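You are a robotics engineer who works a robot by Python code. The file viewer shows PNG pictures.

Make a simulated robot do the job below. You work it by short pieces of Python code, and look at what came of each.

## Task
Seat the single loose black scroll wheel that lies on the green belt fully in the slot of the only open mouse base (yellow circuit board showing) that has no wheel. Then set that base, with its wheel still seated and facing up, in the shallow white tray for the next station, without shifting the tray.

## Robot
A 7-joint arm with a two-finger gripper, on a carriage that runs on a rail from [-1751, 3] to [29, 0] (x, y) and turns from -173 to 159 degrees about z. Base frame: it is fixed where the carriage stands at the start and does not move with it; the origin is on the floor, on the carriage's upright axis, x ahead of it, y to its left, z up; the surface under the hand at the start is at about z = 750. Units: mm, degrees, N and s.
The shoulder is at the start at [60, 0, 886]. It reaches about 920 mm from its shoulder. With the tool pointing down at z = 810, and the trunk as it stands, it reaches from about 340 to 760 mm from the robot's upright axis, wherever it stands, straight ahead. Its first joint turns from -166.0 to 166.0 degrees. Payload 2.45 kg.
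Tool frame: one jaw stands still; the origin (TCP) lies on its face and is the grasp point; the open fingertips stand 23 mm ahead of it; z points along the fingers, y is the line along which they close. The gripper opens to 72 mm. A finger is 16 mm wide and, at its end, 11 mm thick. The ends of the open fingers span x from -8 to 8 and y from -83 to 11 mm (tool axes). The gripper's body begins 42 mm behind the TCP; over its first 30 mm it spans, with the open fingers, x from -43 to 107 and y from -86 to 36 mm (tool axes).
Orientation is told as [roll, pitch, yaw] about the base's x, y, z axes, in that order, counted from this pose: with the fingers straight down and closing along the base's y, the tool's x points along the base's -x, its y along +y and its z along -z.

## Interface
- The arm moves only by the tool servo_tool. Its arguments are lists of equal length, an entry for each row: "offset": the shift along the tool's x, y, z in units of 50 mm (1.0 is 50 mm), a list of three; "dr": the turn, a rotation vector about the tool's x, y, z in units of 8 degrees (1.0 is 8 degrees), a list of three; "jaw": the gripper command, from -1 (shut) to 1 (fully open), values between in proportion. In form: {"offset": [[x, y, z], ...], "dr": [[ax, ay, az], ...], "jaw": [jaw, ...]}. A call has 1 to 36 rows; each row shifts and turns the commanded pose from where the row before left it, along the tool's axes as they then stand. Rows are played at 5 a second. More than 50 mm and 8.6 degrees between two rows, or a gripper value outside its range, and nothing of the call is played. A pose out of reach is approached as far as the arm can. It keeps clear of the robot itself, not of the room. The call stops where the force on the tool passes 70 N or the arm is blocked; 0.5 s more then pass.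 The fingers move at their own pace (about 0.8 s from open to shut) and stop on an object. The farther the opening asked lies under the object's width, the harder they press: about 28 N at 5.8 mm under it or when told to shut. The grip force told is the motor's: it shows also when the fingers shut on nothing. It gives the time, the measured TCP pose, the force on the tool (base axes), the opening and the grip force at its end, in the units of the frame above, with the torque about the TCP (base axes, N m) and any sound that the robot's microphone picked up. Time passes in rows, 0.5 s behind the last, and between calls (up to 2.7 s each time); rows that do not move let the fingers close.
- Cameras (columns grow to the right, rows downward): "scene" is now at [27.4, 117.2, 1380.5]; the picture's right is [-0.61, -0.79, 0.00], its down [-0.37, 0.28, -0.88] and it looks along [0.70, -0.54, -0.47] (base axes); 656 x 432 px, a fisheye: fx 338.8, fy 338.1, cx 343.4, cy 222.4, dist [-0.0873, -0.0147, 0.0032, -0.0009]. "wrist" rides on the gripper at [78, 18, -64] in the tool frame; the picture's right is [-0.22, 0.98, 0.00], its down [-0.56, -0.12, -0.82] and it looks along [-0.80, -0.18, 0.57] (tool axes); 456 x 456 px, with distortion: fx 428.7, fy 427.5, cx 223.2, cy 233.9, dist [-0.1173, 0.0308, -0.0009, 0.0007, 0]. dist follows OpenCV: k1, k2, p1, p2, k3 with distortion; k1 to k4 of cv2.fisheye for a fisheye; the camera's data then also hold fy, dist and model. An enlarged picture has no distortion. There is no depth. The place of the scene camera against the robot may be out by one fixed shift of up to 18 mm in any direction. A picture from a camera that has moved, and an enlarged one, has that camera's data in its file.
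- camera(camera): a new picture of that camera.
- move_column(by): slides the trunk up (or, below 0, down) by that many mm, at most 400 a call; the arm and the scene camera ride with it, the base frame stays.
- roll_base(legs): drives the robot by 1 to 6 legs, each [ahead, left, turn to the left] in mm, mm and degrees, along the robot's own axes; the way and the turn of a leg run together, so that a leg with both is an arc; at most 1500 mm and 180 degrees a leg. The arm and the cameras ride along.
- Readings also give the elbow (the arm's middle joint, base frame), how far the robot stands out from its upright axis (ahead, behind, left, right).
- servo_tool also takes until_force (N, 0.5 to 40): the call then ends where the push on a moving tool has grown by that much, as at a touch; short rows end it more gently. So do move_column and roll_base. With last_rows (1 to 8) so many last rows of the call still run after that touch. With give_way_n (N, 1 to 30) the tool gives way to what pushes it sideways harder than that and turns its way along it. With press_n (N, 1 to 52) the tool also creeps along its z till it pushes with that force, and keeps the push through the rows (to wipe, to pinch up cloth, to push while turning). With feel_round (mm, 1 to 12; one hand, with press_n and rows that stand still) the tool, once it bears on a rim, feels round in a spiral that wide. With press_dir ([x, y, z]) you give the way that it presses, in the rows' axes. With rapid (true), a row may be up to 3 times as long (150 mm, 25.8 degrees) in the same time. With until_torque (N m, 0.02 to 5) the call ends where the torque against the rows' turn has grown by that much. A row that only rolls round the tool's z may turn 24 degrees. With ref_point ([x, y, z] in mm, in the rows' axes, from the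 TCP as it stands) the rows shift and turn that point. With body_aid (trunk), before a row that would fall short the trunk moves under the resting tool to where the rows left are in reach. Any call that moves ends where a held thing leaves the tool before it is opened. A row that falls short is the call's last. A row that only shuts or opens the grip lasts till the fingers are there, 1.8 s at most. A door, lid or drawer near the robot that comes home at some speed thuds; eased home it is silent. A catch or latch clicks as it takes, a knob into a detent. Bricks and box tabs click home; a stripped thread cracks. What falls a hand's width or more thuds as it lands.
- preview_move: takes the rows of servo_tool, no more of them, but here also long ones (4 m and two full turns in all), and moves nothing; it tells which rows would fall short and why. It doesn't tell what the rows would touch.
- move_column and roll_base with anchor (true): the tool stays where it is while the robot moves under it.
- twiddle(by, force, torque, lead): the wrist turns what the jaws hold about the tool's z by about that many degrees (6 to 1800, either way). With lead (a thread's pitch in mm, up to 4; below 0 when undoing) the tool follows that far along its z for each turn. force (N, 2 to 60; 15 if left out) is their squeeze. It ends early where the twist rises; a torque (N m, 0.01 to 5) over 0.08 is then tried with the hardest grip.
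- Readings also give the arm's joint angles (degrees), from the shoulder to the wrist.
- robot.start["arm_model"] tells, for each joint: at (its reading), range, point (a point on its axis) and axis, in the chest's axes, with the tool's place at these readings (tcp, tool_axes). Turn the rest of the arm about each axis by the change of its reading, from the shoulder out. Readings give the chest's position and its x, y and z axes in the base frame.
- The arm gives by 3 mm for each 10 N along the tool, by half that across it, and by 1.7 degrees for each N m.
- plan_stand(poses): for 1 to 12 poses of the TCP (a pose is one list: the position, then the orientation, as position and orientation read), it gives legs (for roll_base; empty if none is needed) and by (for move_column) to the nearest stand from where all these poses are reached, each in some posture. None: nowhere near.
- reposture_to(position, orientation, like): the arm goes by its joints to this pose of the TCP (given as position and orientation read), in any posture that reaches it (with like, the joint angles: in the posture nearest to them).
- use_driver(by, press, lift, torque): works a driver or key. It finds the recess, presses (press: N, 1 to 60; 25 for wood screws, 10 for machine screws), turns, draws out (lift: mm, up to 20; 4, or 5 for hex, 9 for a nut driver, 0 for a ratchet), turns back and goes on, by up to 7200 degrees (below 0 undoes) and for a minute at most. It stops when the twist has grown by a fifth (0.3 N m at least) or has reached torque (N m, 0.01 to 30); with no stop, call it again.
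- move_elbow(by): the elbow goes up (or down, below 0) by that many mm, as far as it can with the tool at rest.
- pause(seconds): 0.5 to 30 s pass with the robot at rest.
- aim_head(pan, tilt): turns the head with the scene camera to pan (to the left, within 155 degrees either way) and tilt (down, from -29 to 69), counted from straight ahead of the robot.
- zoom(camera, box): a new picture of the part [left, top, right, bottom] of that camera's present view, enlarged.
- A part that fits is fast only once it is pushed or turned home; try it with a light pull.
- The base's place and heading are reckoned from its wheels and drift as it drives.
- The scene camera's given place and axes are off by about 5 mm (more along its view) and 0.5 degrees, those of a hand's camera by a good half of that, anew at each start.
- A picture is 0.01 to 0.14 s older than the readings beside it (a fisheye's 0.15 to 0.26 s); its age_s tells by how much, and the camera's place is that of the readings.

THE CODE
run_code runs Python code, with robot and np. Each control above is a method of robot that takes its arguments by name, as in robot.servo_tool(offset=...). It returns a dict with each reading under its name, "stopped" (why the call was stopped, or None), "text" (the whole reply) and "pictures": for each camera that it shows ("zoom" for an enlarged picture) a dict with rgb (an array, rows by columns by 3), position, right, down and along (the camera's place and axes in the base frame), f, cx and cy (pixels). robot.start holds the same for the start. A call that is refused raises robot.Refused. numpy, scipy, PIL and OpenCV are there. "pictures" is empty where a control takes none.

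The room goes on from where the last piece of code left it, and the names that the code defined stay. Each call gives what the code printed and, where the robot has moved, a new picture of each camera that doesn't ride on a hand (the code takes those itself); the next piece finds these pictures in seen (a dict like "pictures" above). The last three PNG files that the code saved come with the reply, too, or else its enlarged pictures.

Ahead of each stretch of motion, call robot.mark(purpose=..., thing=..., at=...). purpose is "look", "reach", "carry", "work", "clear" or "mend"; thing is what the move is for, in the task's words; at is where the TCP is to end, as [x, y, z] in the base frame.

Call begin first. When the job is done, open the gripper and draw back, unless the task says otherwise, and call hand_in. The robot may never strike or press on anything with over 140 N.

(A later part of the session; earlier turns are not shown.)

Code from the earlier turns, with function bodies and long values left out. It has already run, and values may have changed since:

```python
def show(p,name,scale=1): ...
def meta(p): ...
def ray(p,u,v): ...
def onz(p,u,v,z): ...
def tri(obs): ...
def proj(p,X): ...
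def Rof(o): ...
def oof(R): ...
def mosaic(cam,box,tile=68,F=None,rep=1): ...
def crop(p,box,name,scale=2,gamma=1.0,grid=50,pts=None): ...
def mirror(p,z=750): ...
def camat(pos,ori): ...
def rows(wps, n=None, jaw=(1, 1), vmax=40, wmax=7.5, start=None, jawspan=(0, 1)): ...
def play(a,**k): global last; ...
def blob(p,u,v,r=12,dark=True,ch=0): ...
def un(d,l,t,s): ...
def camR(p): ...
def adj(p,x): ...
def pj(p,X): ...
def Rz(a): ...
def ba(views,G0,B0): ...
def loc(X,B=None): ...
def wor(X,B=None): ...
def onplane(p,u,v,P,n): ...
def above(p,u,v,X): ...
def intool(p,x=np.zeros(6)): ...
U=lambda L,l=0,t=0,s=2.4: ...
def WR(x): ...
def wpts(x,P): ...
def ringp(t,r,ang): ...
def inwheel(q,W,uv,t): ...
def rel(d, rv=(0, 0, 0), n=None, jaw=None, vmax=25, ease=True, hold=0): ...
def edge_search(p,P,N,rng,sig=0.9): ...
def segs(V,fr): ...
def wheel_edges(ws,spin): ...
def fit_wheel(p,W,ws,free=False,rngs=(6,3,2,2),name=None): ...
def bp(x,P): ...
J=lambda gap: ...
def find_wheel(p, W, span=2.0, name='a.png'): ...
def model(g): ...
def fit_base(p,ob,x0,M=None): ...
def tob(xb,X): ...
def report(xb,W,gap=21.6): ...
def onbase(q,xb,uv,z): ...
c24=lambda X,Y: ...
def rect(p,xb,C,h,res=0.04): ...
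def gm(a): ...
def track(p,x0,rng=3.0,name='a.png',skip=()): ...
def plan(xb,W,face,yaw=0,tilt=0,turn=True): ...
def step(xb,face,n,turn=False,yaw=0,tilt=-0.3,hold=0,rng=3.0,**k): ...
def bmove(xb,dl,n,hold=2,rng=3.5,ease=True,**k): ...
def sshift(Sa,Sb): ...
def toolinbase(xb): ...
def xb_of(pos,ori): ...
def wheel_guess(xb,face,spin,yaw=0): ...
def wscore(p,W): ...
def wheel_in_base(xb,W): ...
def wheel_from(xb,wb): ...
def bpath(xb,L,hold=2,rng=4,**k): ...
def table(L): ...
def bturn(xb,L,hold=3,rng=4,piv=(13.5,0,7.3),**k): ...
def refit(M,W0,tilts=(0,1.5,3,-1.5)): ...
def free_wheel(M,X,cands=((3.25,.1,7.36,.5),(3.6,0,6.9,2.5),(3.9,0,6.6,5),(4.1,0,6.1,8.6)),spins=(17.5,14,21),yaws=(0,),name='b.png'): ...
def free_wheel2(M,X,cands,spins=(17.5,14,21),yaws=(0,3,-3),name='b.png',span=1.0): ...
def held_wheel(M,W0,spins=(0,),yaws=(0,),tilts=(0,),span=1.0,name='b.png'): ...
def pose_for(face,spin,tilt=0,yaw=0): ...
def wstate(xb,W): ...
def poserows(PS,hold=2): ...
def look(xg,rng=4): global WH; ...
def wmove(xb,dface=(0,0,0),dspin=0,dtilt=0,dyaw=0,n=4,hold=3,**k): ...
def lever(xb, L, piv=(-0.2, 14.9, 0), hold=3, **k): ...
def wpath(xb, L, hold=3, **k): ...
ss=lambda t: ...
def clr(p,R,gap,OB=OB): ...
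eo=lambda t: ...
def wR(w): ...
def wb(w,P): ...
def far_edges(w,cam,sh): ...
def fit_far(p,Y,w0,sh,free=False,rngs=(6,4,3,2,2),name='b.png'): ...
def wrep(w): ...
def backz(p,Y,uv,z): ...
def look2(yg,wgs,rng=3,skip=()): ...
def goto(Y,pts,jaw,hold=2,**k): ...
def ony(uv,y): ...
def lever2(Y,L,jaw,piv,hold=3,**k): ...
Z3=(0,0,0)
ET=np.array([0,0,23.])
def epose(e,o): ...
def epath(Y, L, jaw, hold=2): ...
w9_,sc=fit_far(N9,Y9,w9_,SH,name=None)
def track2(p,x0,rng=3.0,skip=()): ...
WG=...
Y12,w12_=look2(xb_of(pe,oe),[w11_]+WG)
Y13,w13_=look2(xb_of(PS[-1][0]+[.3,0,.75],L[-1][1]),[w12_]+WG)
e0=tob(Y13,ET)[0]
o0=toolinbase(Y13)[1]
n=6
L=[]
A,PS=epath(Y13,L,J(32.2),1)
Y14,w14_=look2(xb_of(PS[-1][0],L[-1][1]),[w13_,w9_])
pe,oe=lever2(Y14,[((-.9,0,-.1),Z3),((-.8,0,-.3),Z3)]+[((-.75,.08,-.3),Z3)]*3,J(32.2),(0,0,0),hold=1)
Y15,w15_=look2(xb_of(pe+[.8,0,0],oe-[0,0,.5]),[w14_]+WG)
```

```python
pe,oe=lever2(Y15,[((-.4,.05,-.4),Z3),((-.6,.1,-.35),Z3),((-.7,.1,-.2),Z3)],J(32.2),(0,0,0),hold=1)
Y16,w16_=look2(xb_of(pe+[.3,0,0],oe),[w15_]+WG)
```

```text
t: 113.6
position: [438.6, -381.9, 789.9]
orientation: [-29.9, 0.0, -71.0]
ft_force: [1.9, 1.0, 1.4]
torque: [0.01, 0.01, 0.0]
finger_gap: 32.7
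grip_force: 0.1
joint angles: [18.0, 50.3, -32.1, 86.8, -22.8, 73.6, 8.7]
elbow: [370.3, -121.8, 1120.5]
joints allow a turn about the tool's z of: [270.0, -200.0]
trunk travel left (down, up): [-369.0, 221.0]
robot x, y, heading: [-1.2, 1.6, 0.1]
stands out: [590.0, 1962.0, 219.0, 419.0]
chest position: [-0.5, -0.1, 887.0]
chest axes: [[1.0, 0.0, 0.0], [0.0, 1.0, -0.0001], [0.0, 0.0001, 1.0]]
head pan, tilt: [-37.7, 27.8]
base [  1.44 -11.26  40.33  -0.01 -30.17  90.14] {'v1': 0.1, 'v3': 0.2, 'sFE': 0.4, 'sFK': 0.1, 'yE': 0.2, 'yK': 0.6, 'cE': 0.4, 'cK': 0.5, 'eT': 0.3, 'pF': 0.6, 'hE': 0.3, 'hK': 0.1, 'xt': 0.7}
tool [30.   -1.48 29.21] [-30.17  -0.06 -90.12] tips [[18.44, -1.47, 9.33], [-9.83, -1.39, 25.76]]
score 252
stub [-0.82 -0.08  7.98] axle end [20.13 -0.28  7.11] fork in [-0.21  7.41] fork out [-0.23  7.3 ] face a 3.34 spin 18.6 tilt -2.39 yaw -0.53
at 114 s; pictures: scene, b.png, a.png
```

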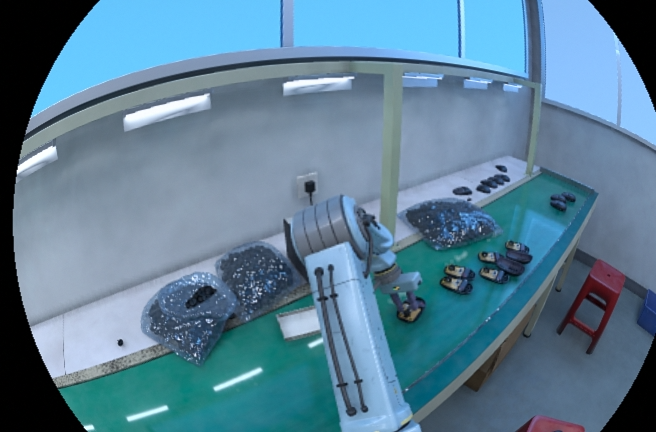

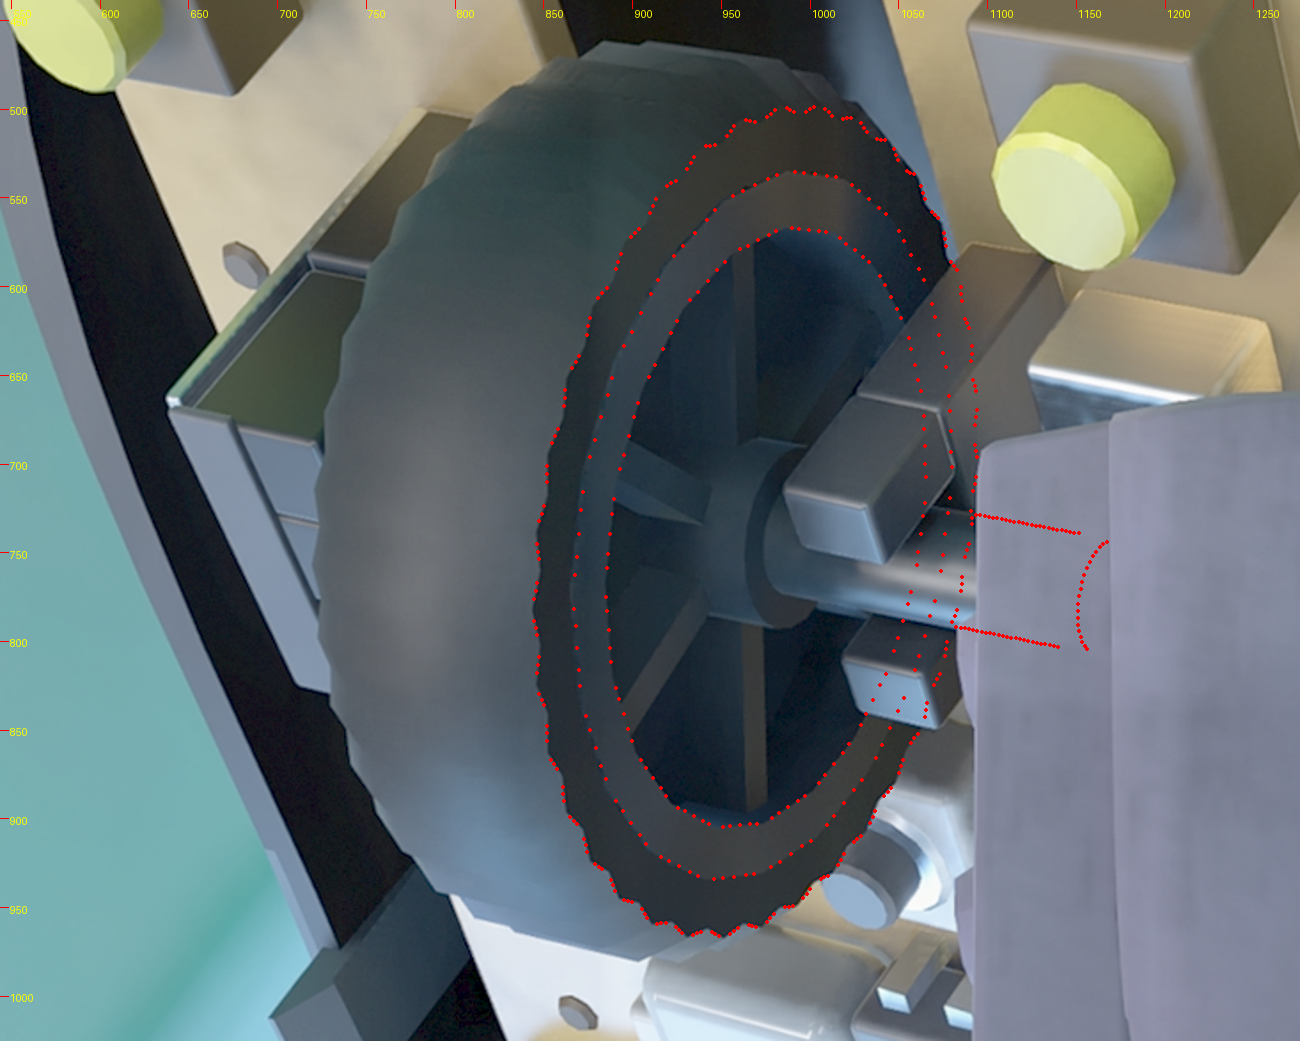

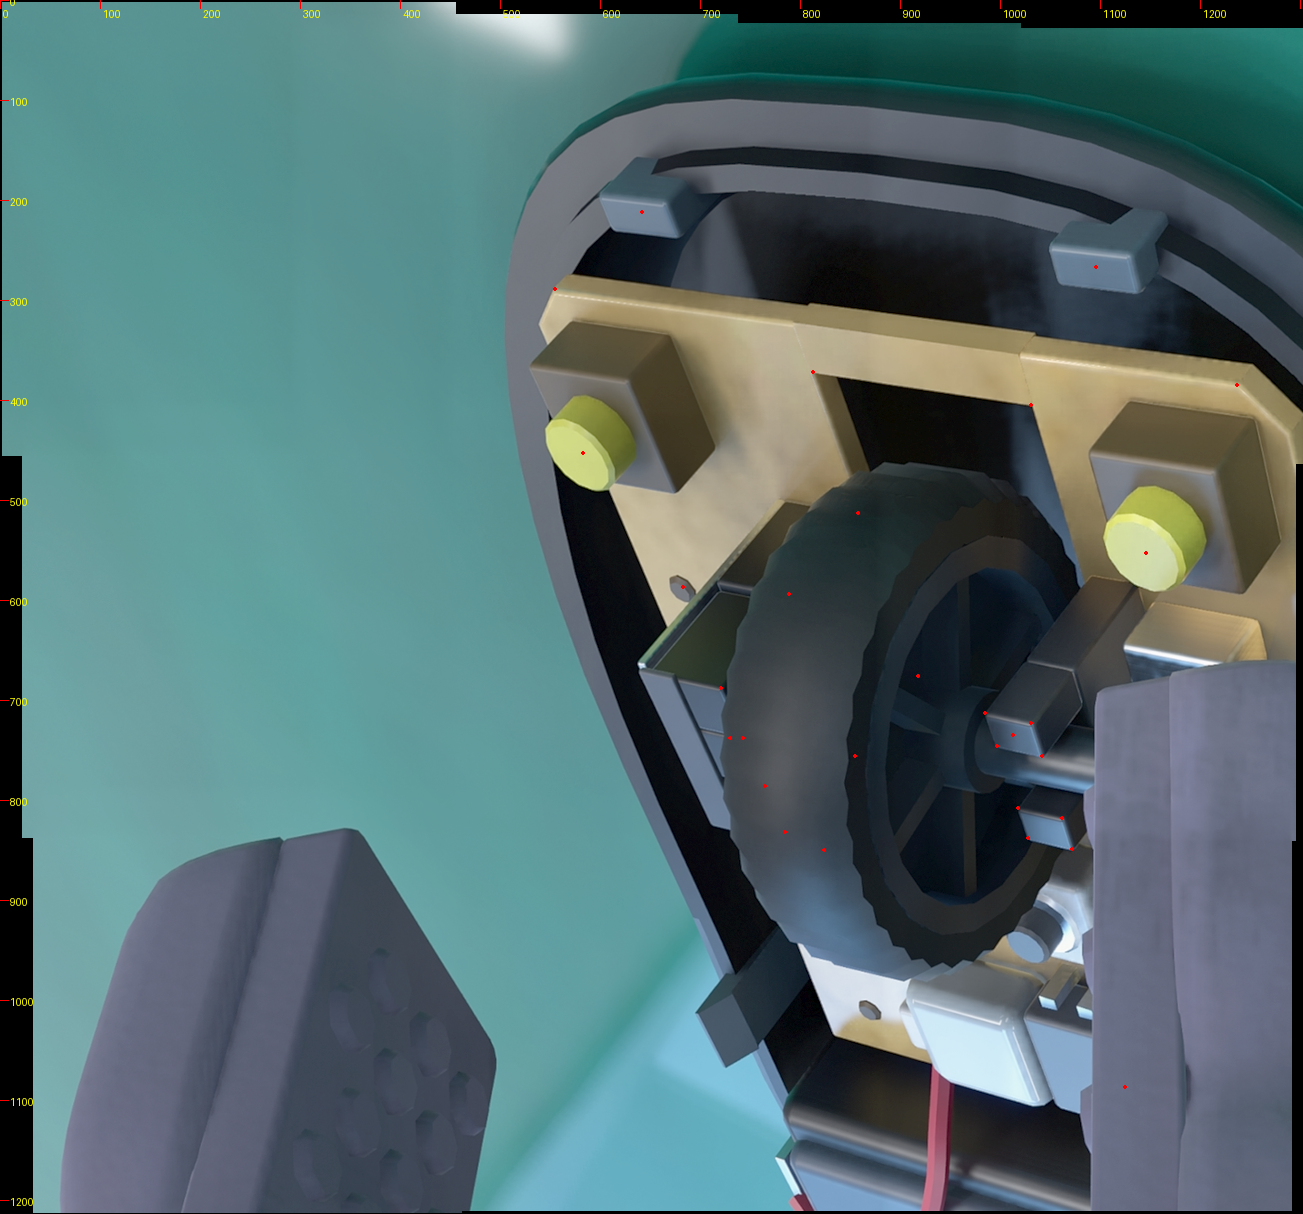

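```python
pe,oe=lever2(Y16,[((.6,.05,0),Z3),((.65,.05,-.25),Z3),((.65,.05,-.3),Z3),((.55,.05,-.35),Z3)],J(32.2),(0,0,0),hold=1)
Y17,w17_=look2(xb_of(pe,oe),[w16_]+WG)
```

```text
t: 114.7
position: [440.1, -380.6, 788.4]
orientation: [-30.0, -0.1, -71.1]
ft_force: [0.4, 0.4, -0.2]
torque: [0.01, 0.02, 0.01]
finger_gap: 32.7
grip_force: 0.0
joint angles: [17.9, 50.5, -32.0, 86.6, -22.8, 73.9, 8.8]
elbow: [374.8, -122.6, 1117.7]
joints allow a turn about the tool's z of: [270.0, -200.0]
trunk travel left (down, up): [-369.0, 221.0]
robot x, y, heading: [-1.2, 1.6, 0.1]
stands out: [592.0, 1962.0, 218.0, 418.0]
chest position: [-0.5, -0.2, 886.9]
chest axes: [[1.0, 0.0, 0.0], [0.0, 1.0, 0.0], [0.0, 0.0, 1.0]]
head pan, tilt: [-37.7, 27.8]
base [  1.18 -13.8   40.29  -0.09 -30.24  90.23] {'v1': 0.2, 'v3': 0.2, 'sFE': 0.1, 'sFK': 0.0, 'yE': 0.3, 'yK': 0.3, 'cE': 0.3, 'cK': 0.1, 'eT': 0.4, 'pF': 0.8, 'hE': 0.6, 'hK': 0.1, 'xt': 0.3}
tool [32.21 -1.28 27.85] [-30.24  -0.03 -90.2 ] tips [[20.63, -1.25, 7.98], [-7.62, -1.14, 24.45]]
score 258
stub [-0.87  0.01  7.38] axle end [20.1  -0.29  7.37] fork in [-0.19  7.37] fork out [-0.22  7.37] face a 3.30 spin 18.9 tilt -0.03 yaw -0.82
at 115 s; pictures: scene, b.png, a.png
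```

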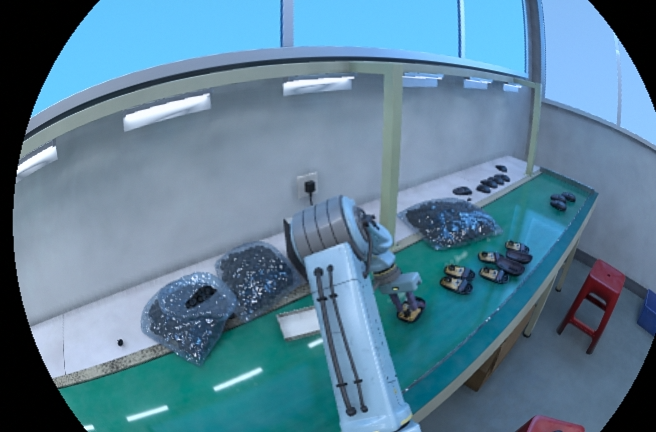

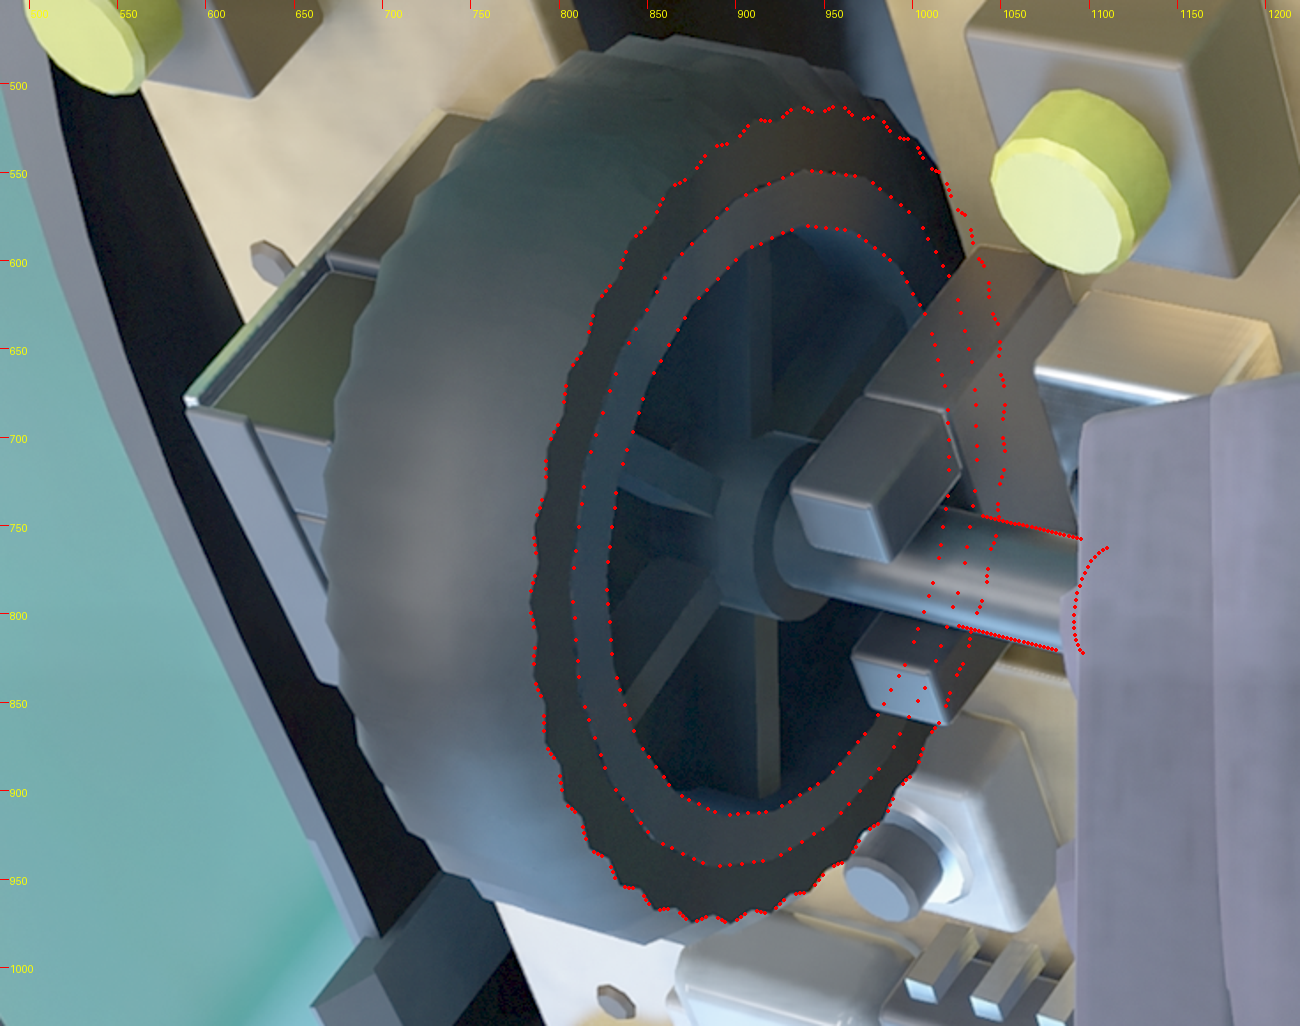

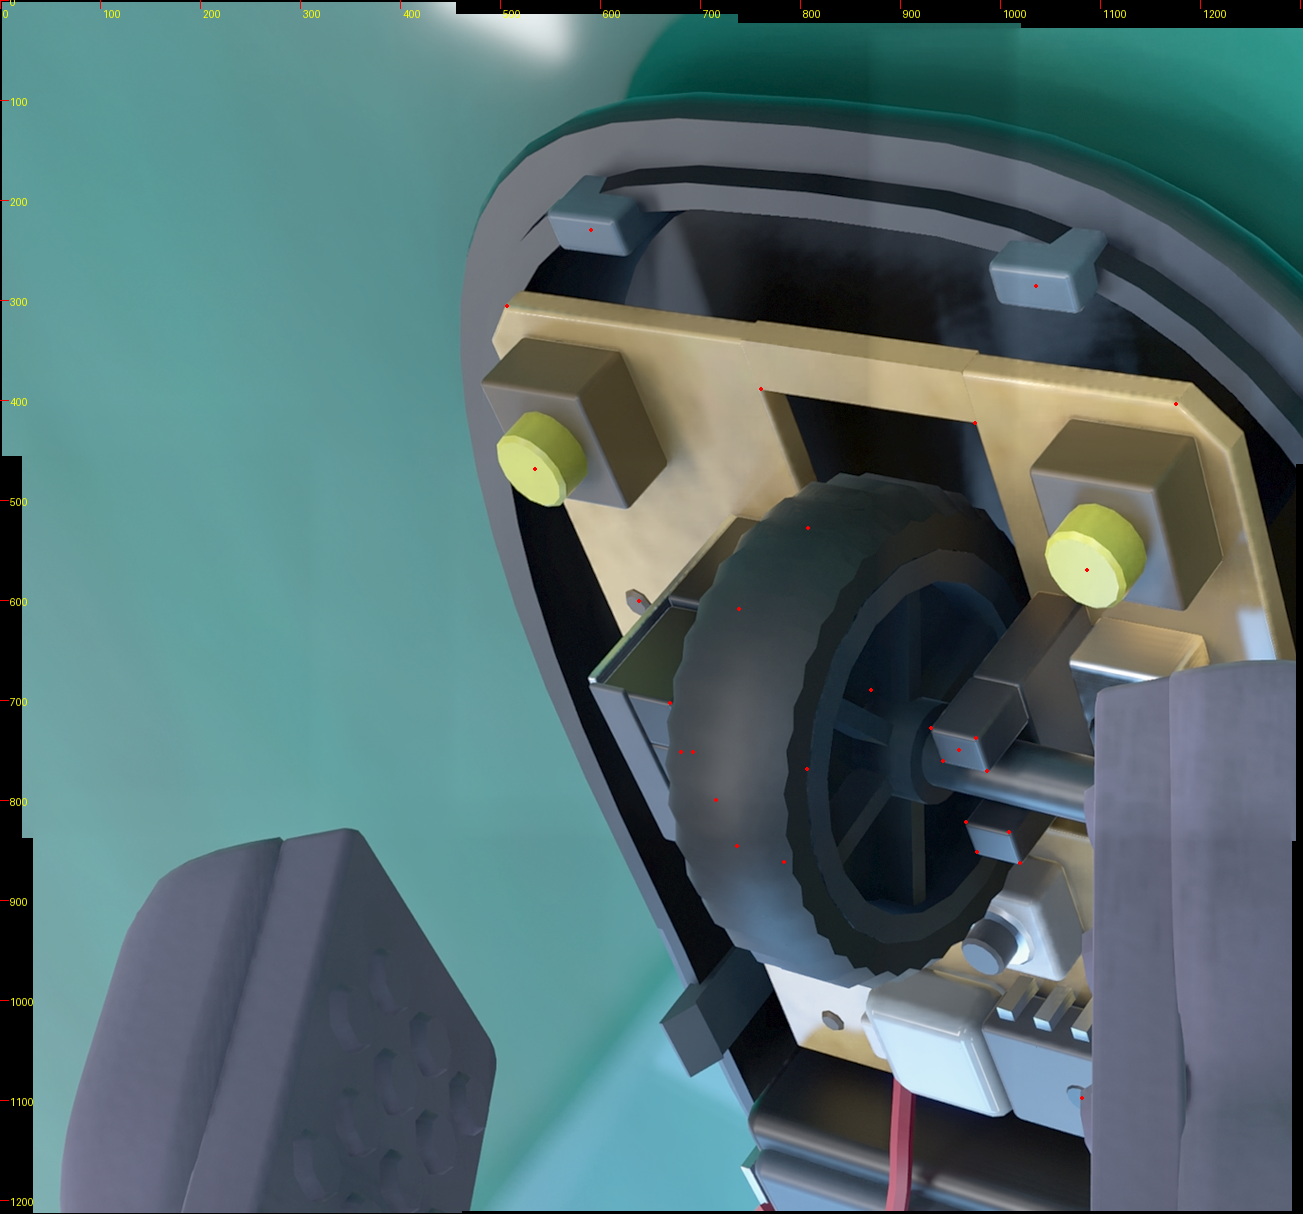

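```python
robot.mark(purpose='work',thing='scroll wheel pressed home in the slot of the mouse base',at=[423,-385,788.3])
e0=tob(Y17,ET)[0];o0=toolinbase(Y17)[1];L=[]
for da,dz,dr in((.55,.3,0),(1.3,.5,1),(2.1,.6,2.8),(2.8,.65,5.2),(3.4,.7,7.8),(3.9,.75,10.4),(4.4,.8,12.7),(4.9,.85,14.2)):
    L.append((e0+np.array([-da,.06*da,-dz]),o0+np.array([dr,0,dr*.18])))
A,PS=epath(Y17,L,J(32.2),1);play(A)
pg,Rg=epose([20.2,-1.2,6.8],[-16,0,-90.3])
Y18,w18_=look2(xb_of(pg,oof(Rg)),[w17_,w12_]+WG)
```

```text
t: 116.7
position: [431.5, -383.3, 790.7]
orientation: [-15.9, 0.0, -68.2]
ft_force: [-0.3, -0.3, 0.6]
torque: [-0.01, -0.01, 0.01]
finger_gap: 32.7
grip_force: 0.2
joint angles: [24.6, 44.0, -25.7, 93.2, -12.7, 61.3, 4.6]
elbow: [330.7, -143.8, 1156.5]
joints allow a turn about the tool's z of: [270.0, -210.0]
trunk travel left (down, up): [-369.0, 221.0]
robot x, y, heading: [-1.2, 1.6, 0.1]
stands out: [544.0, 1962.0, 219.0, 427.0]
chest position: [-0.5, -0.3, 886.9]
chest axes: [[1.0, 0.0, 0.0], [0.0, 1.0, 0.0001], [0.0, -0.0001, 1.0]]
head pan, tilt: [-37.7, 27.8]
base [  1.84 -17.23  36.08  -0.14 -16.11  90.71] {'v1': 0.3, 'v3': 0.2, 'sFE': 1.0, 'sFK': 1.9, 'yE': 2.7, 'yK': 1.4, 'cE': 0.8, 'eT': 1.4, 'pF': 1.1, 'hE': 0.8, 'hK': 0.9}
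tool [26.54 -2.13 29.88] [-16.11  -0.05 -90.68] tips [[20.16, -2.07, 7.79], [-11.26, -1.69, 16.86]]
score 290
stub [-1.18 -0.    7.54] axle end [19.78 -0.5   7.53] fork in [-0.34  7.54] fork out [-0.39  7.53] face a 2.99 spin 15.5 tilt -0.02 yaw -1.35
at 117 s; pictures: scene, b.png, a.png
```

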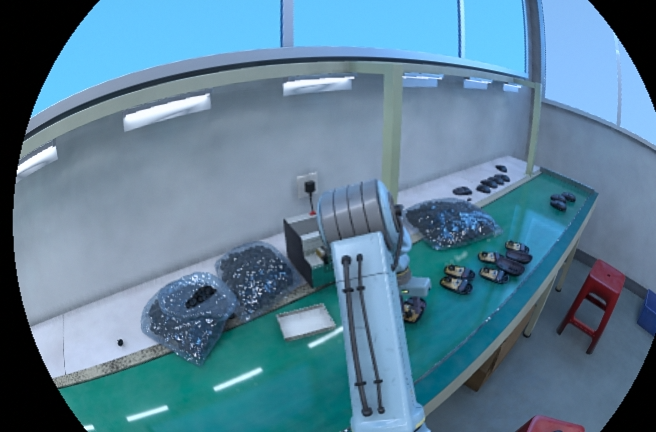

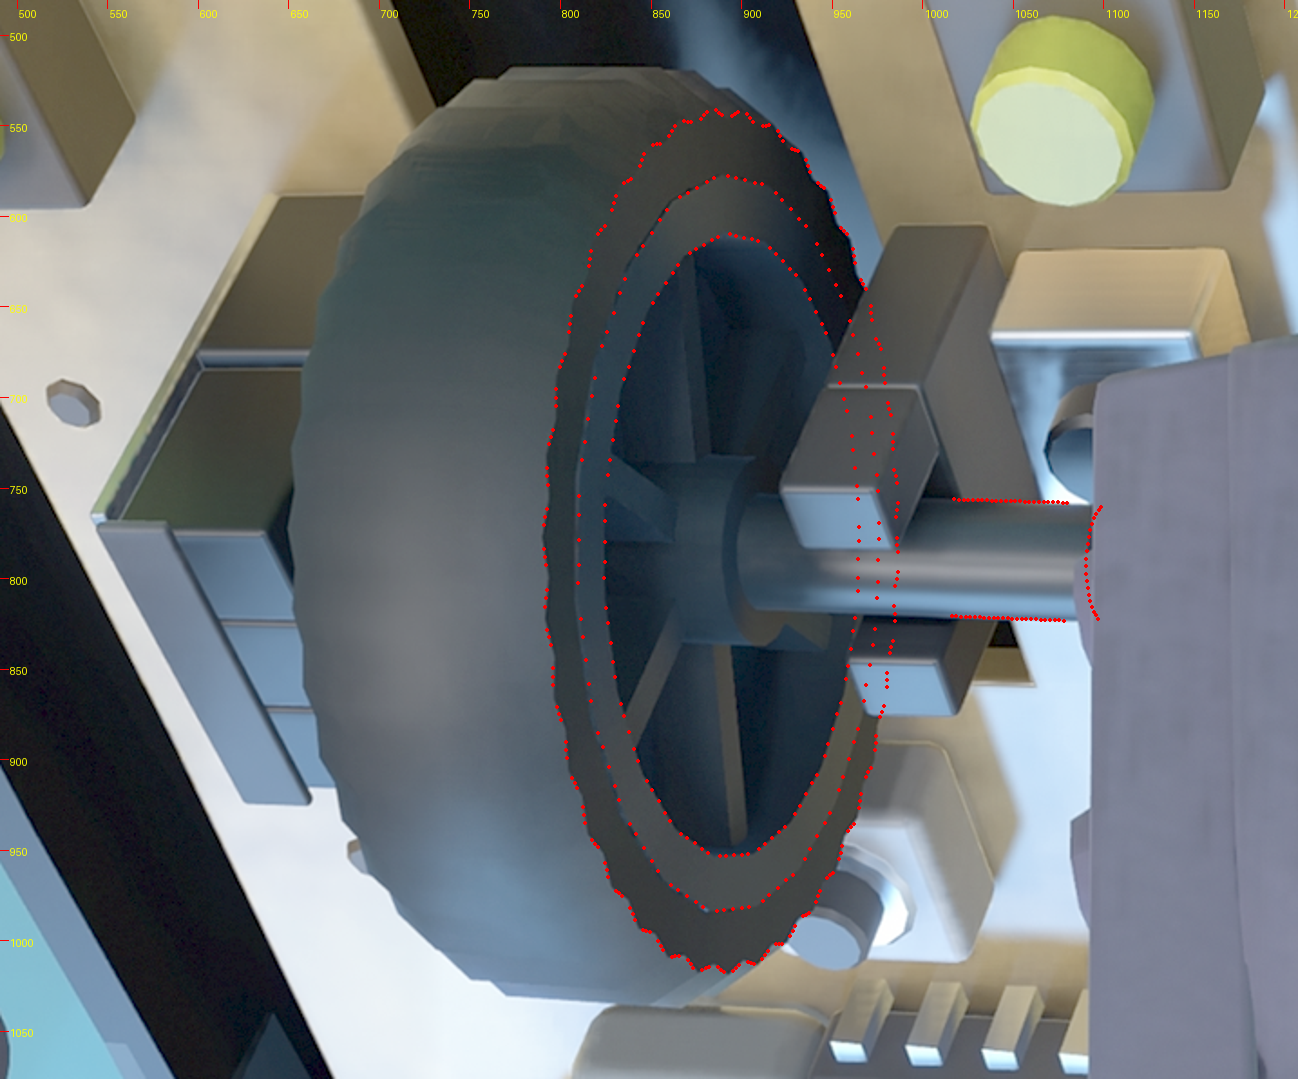

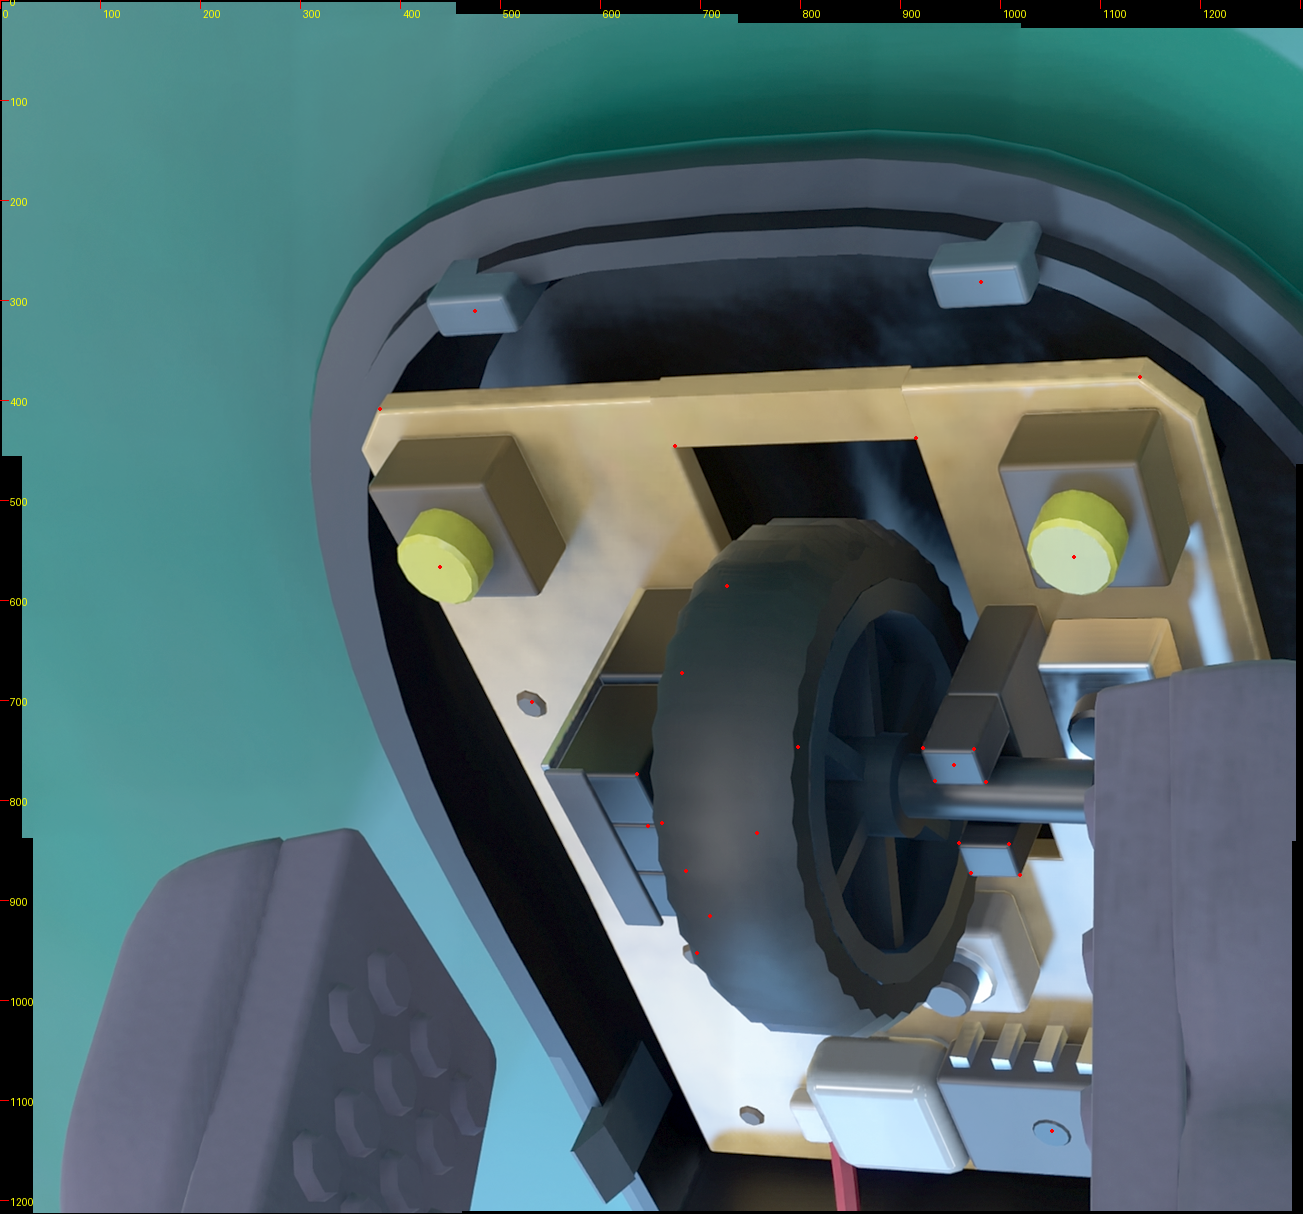

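```python
e0=tob(Y18,ET)[0];o0=toolinbase(Y18)[1];L=[]
for da,dz,dr in((.4,.5,.7),(.9,1.0,2.4),(1.4,1.45,4.8),(1.9,1.8,7.5),(2.3,2.1,10.2),(2.7,2.35,12.7),(3.05,2.55,14.7),(3.4,2.7,16)):
    L.append((e0+np.array([-da,.25*da,-dz]),o0+np.array([dr,0,dr*.2])))
A,PS=epath(Y18,L,J(32.2),1);play(A)
pg,Rg=epose([20.2,-1.8,5.7],[0,0,-90.5]);ref='front'
WG=[[3,0,7.5,16,0,0],[3.1,0,7.5,19,-.7,-1.3],[3.1,0,7.5,13,-.7,-1.3],[1.6,0,7.5,16,0,0],[3.4,-.1,7.2,16,1,-1],[4,-.3,6,16,8.5,0]]
Y19,w19_=look2(xb_of(pg,oof(Rg)),[w18_]+WG)
```

```text
t: 118.7
position: [421.5, -385.4, 788.0]
orientation: [0.2, 0.2, -65.0]
ft_force: [-0.5, 0.4, 3.1]
torque: [0.03, 0.02, 0.01]
finger_gap: 32.7
grip_force: 0.1
joint angles: [36.8, 39.1, -14.8, 99.0, 0.3, 51.1, -7.0]
elbow: [282.1, -177.7, 1175.8]
joints allow a turn about the tool's z of: [280.0, -210.0]
trunk travel left (down, up): [-369.0, 221.0]
robot x, y, heading: [-1.2, 1.6, 0.1]
stands out: [481.0, 1962.0, 219.0, 447.0]
chest position: [-0.6, -0.1, 886.9]
chest axes: [[1.0, 0.0, 0.0001], [0.0, 1.0, -0.0001], [-0.0001, 0.0001, 1.0]]
head pan, tilt: [-37.7, 27.8]
base [  1.42 -19.97  28.04  -0.11  -0.    89.87] {'v1': 0.2, 'v2': 0.1, 'sFE': 0.3, 'sFK': 0.2, 'yE': 0.4, 'yK': 0.7, 'cE': 0.4, 'cK': 0.1, 'eT': 0.2, 'pF': 0.3, 'hE': 0.2, 'hK': 0.3}
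tool [19.98 -1.43 28.03] [ -0.     0.11 -89.87] tips [[19.98, -1.38, 5.03], [-12.72, -1.45, 5.03]]
score 314
stub [-1.2  -0.05  7.59] axle end [19.76  0.15  7.25] fork in [0.08 7.36] fork out [0.11 7.32] face a 2.97 spin 15.0 tilt -0.92 yaw 0.53
at 119 s; pictures: scene, b.png, a.png
```

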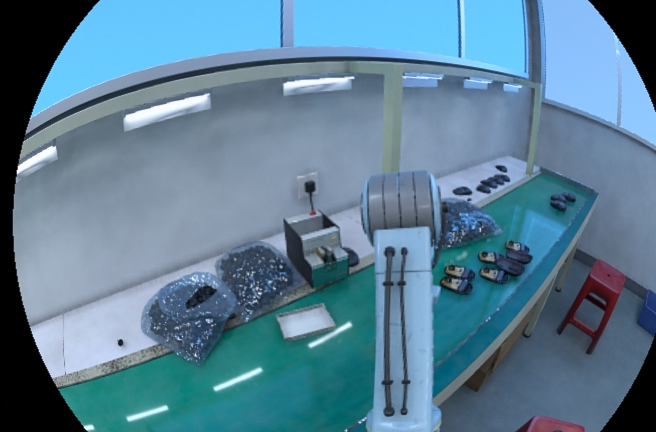

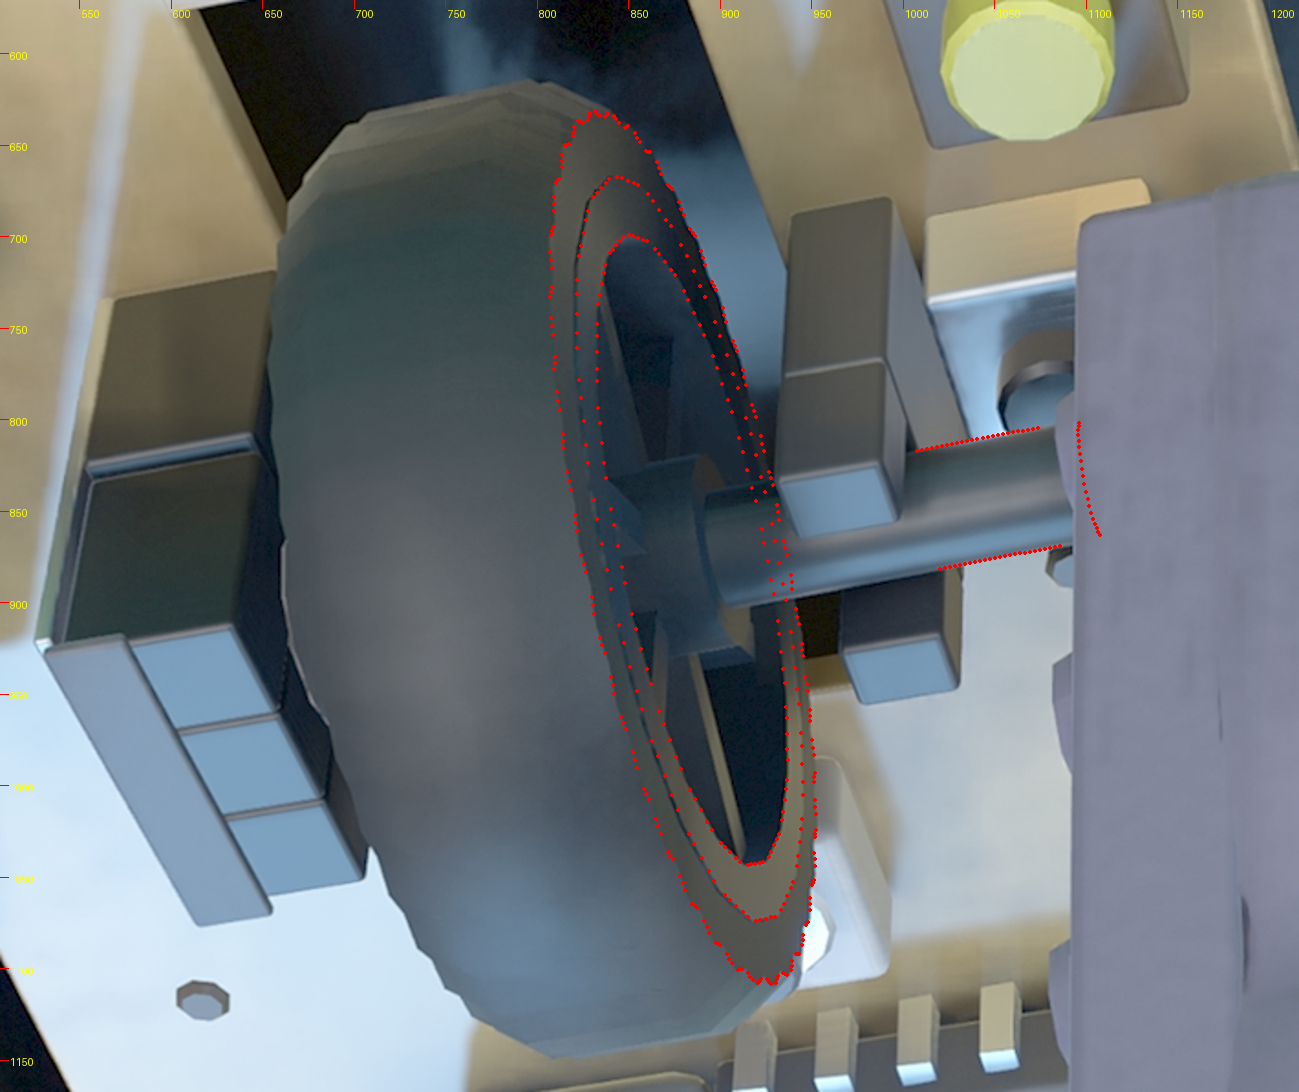

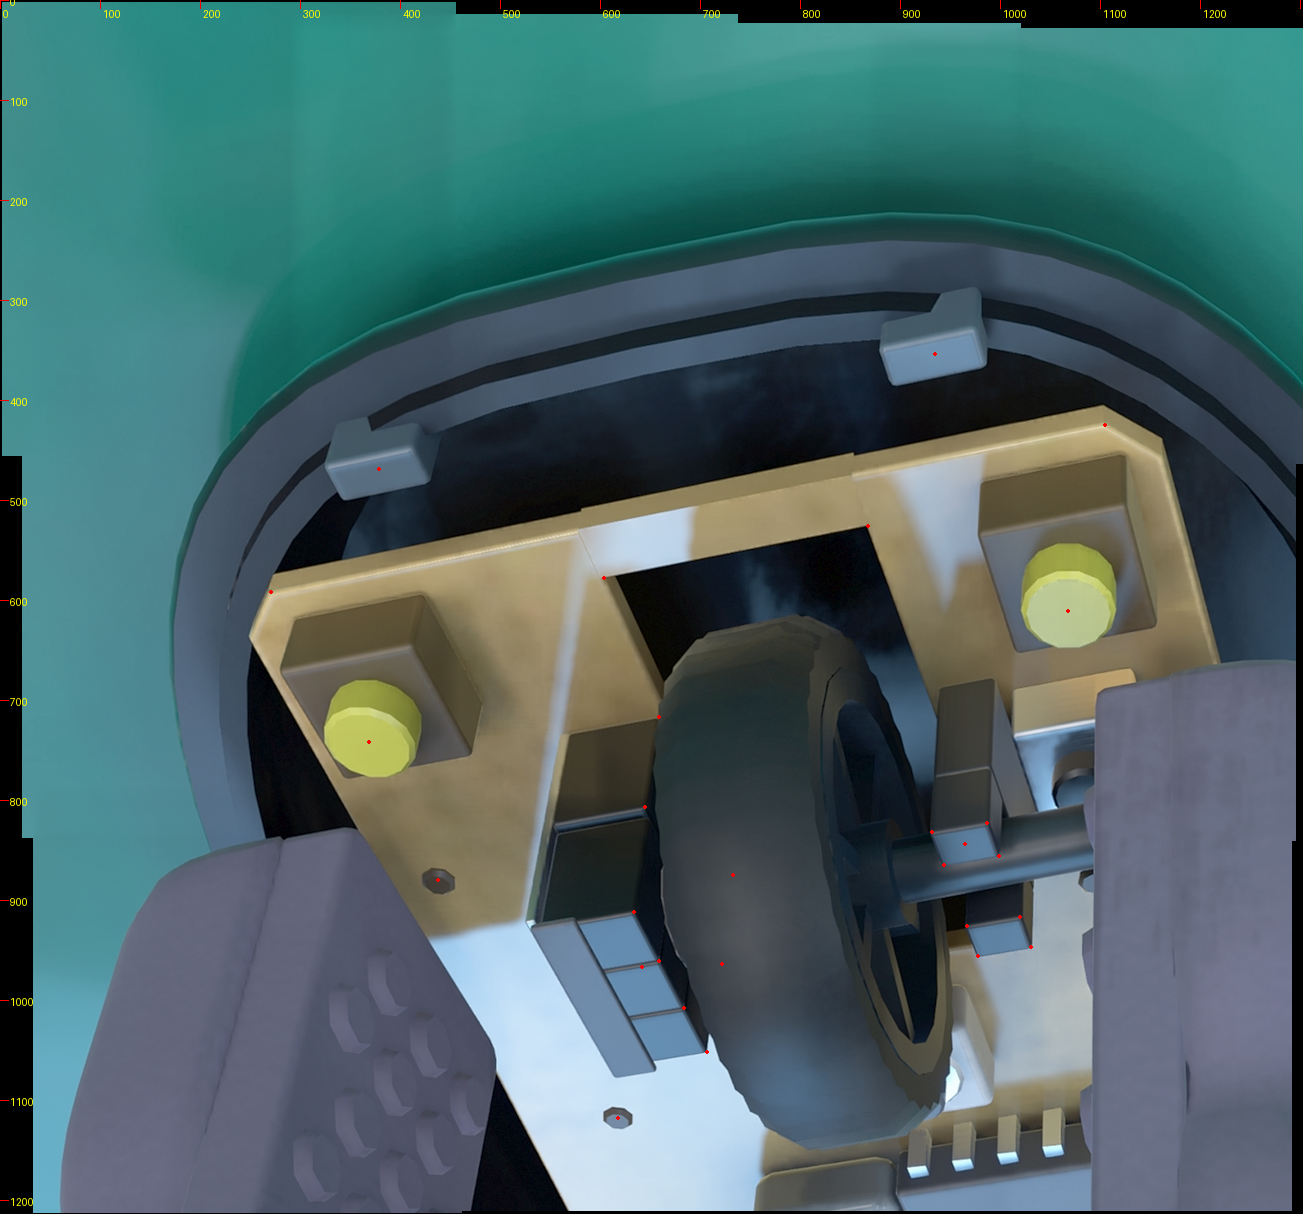

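```python
robot.mark(purpose='work',thing='scroll wheel pressed home in the slot of the mouse base',at=[421.5,-385.4,788.0])
js=[J(28.6),J(25.4),J(22),J(18.8),J(15.5),J(15.5),J(15.5)]
play(dict(offset=[[0,0,0]]*7,dr=[[0,0,0]]*7,jaw=js))
Y20,w20_=look2(xb_of([18.8,-1.43,28.03],[0,0,-90]),[w19_,[2.2,0,7.5,15,-.5,.5],[1.2,0,7.5,15,-.5,.5]]+WG)
```

```text
t: 121.1
position: [420.9, -387.4, 788.5]
orientation: [0.2, 0.0, -64.9]
ft_force: [-0.4, -1.7, 3.2]
mean force: [-0.58, -0.59, 2.7]
torque: [0.01, 0.05, -0.01]
finger_gap: 21.2
grip_force: 27.2
joint angles: [36.8, 39.0, -14.9, 99.2, 0.4, 50.8, -7.0]
elbow: [282.3, -175.4, 1177.3]
joints allow a turn about the tool's z of: [280.0, -210.0]
trunk travel left (down, up): [-369.0, 221.0]
robot x, y, heading: [-1.2, 1.6, 0.1]
stands out: [480.0, 1962.0, 218.0, 447.0]
chest position: [-0.6, -0.2, 886.9]
chest axes: [[1.0, 0.0, 0.0001], [0.0, 1.0, -0.0001], [-0.0001, 0.0001, 1.0]]
head pan, tilt: [-37.7, 27.8]
base [  1.45 -17.11  27.95   0.16   0.34  89.81] {'sFE': 0.3, 'sFK': 0.6, 'yE': 0.2, 'yK': 0.9, 'cE': 0.0, 'cK': 0.7, 'pF': 0.2, 'hE': 0.1, 'hK': 0.2}
tool [16.95 -1.31 28.05] [  0.34  -0.16 -89.81] tips [[17.09, -1.38, 5.05], [-4.11, -1.45, 4.93]]
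score 91
stub [-3.26 -1.02  6.73] axle end [17.7  -0.86  6.2 ] fork in [-0.9   6.32] fork out [-0.88  6.25] face a 0.91 spin 15.2 tilt -1.46 yaw 0.44
at 121 s; pictures: scene, b.png, a.png
```

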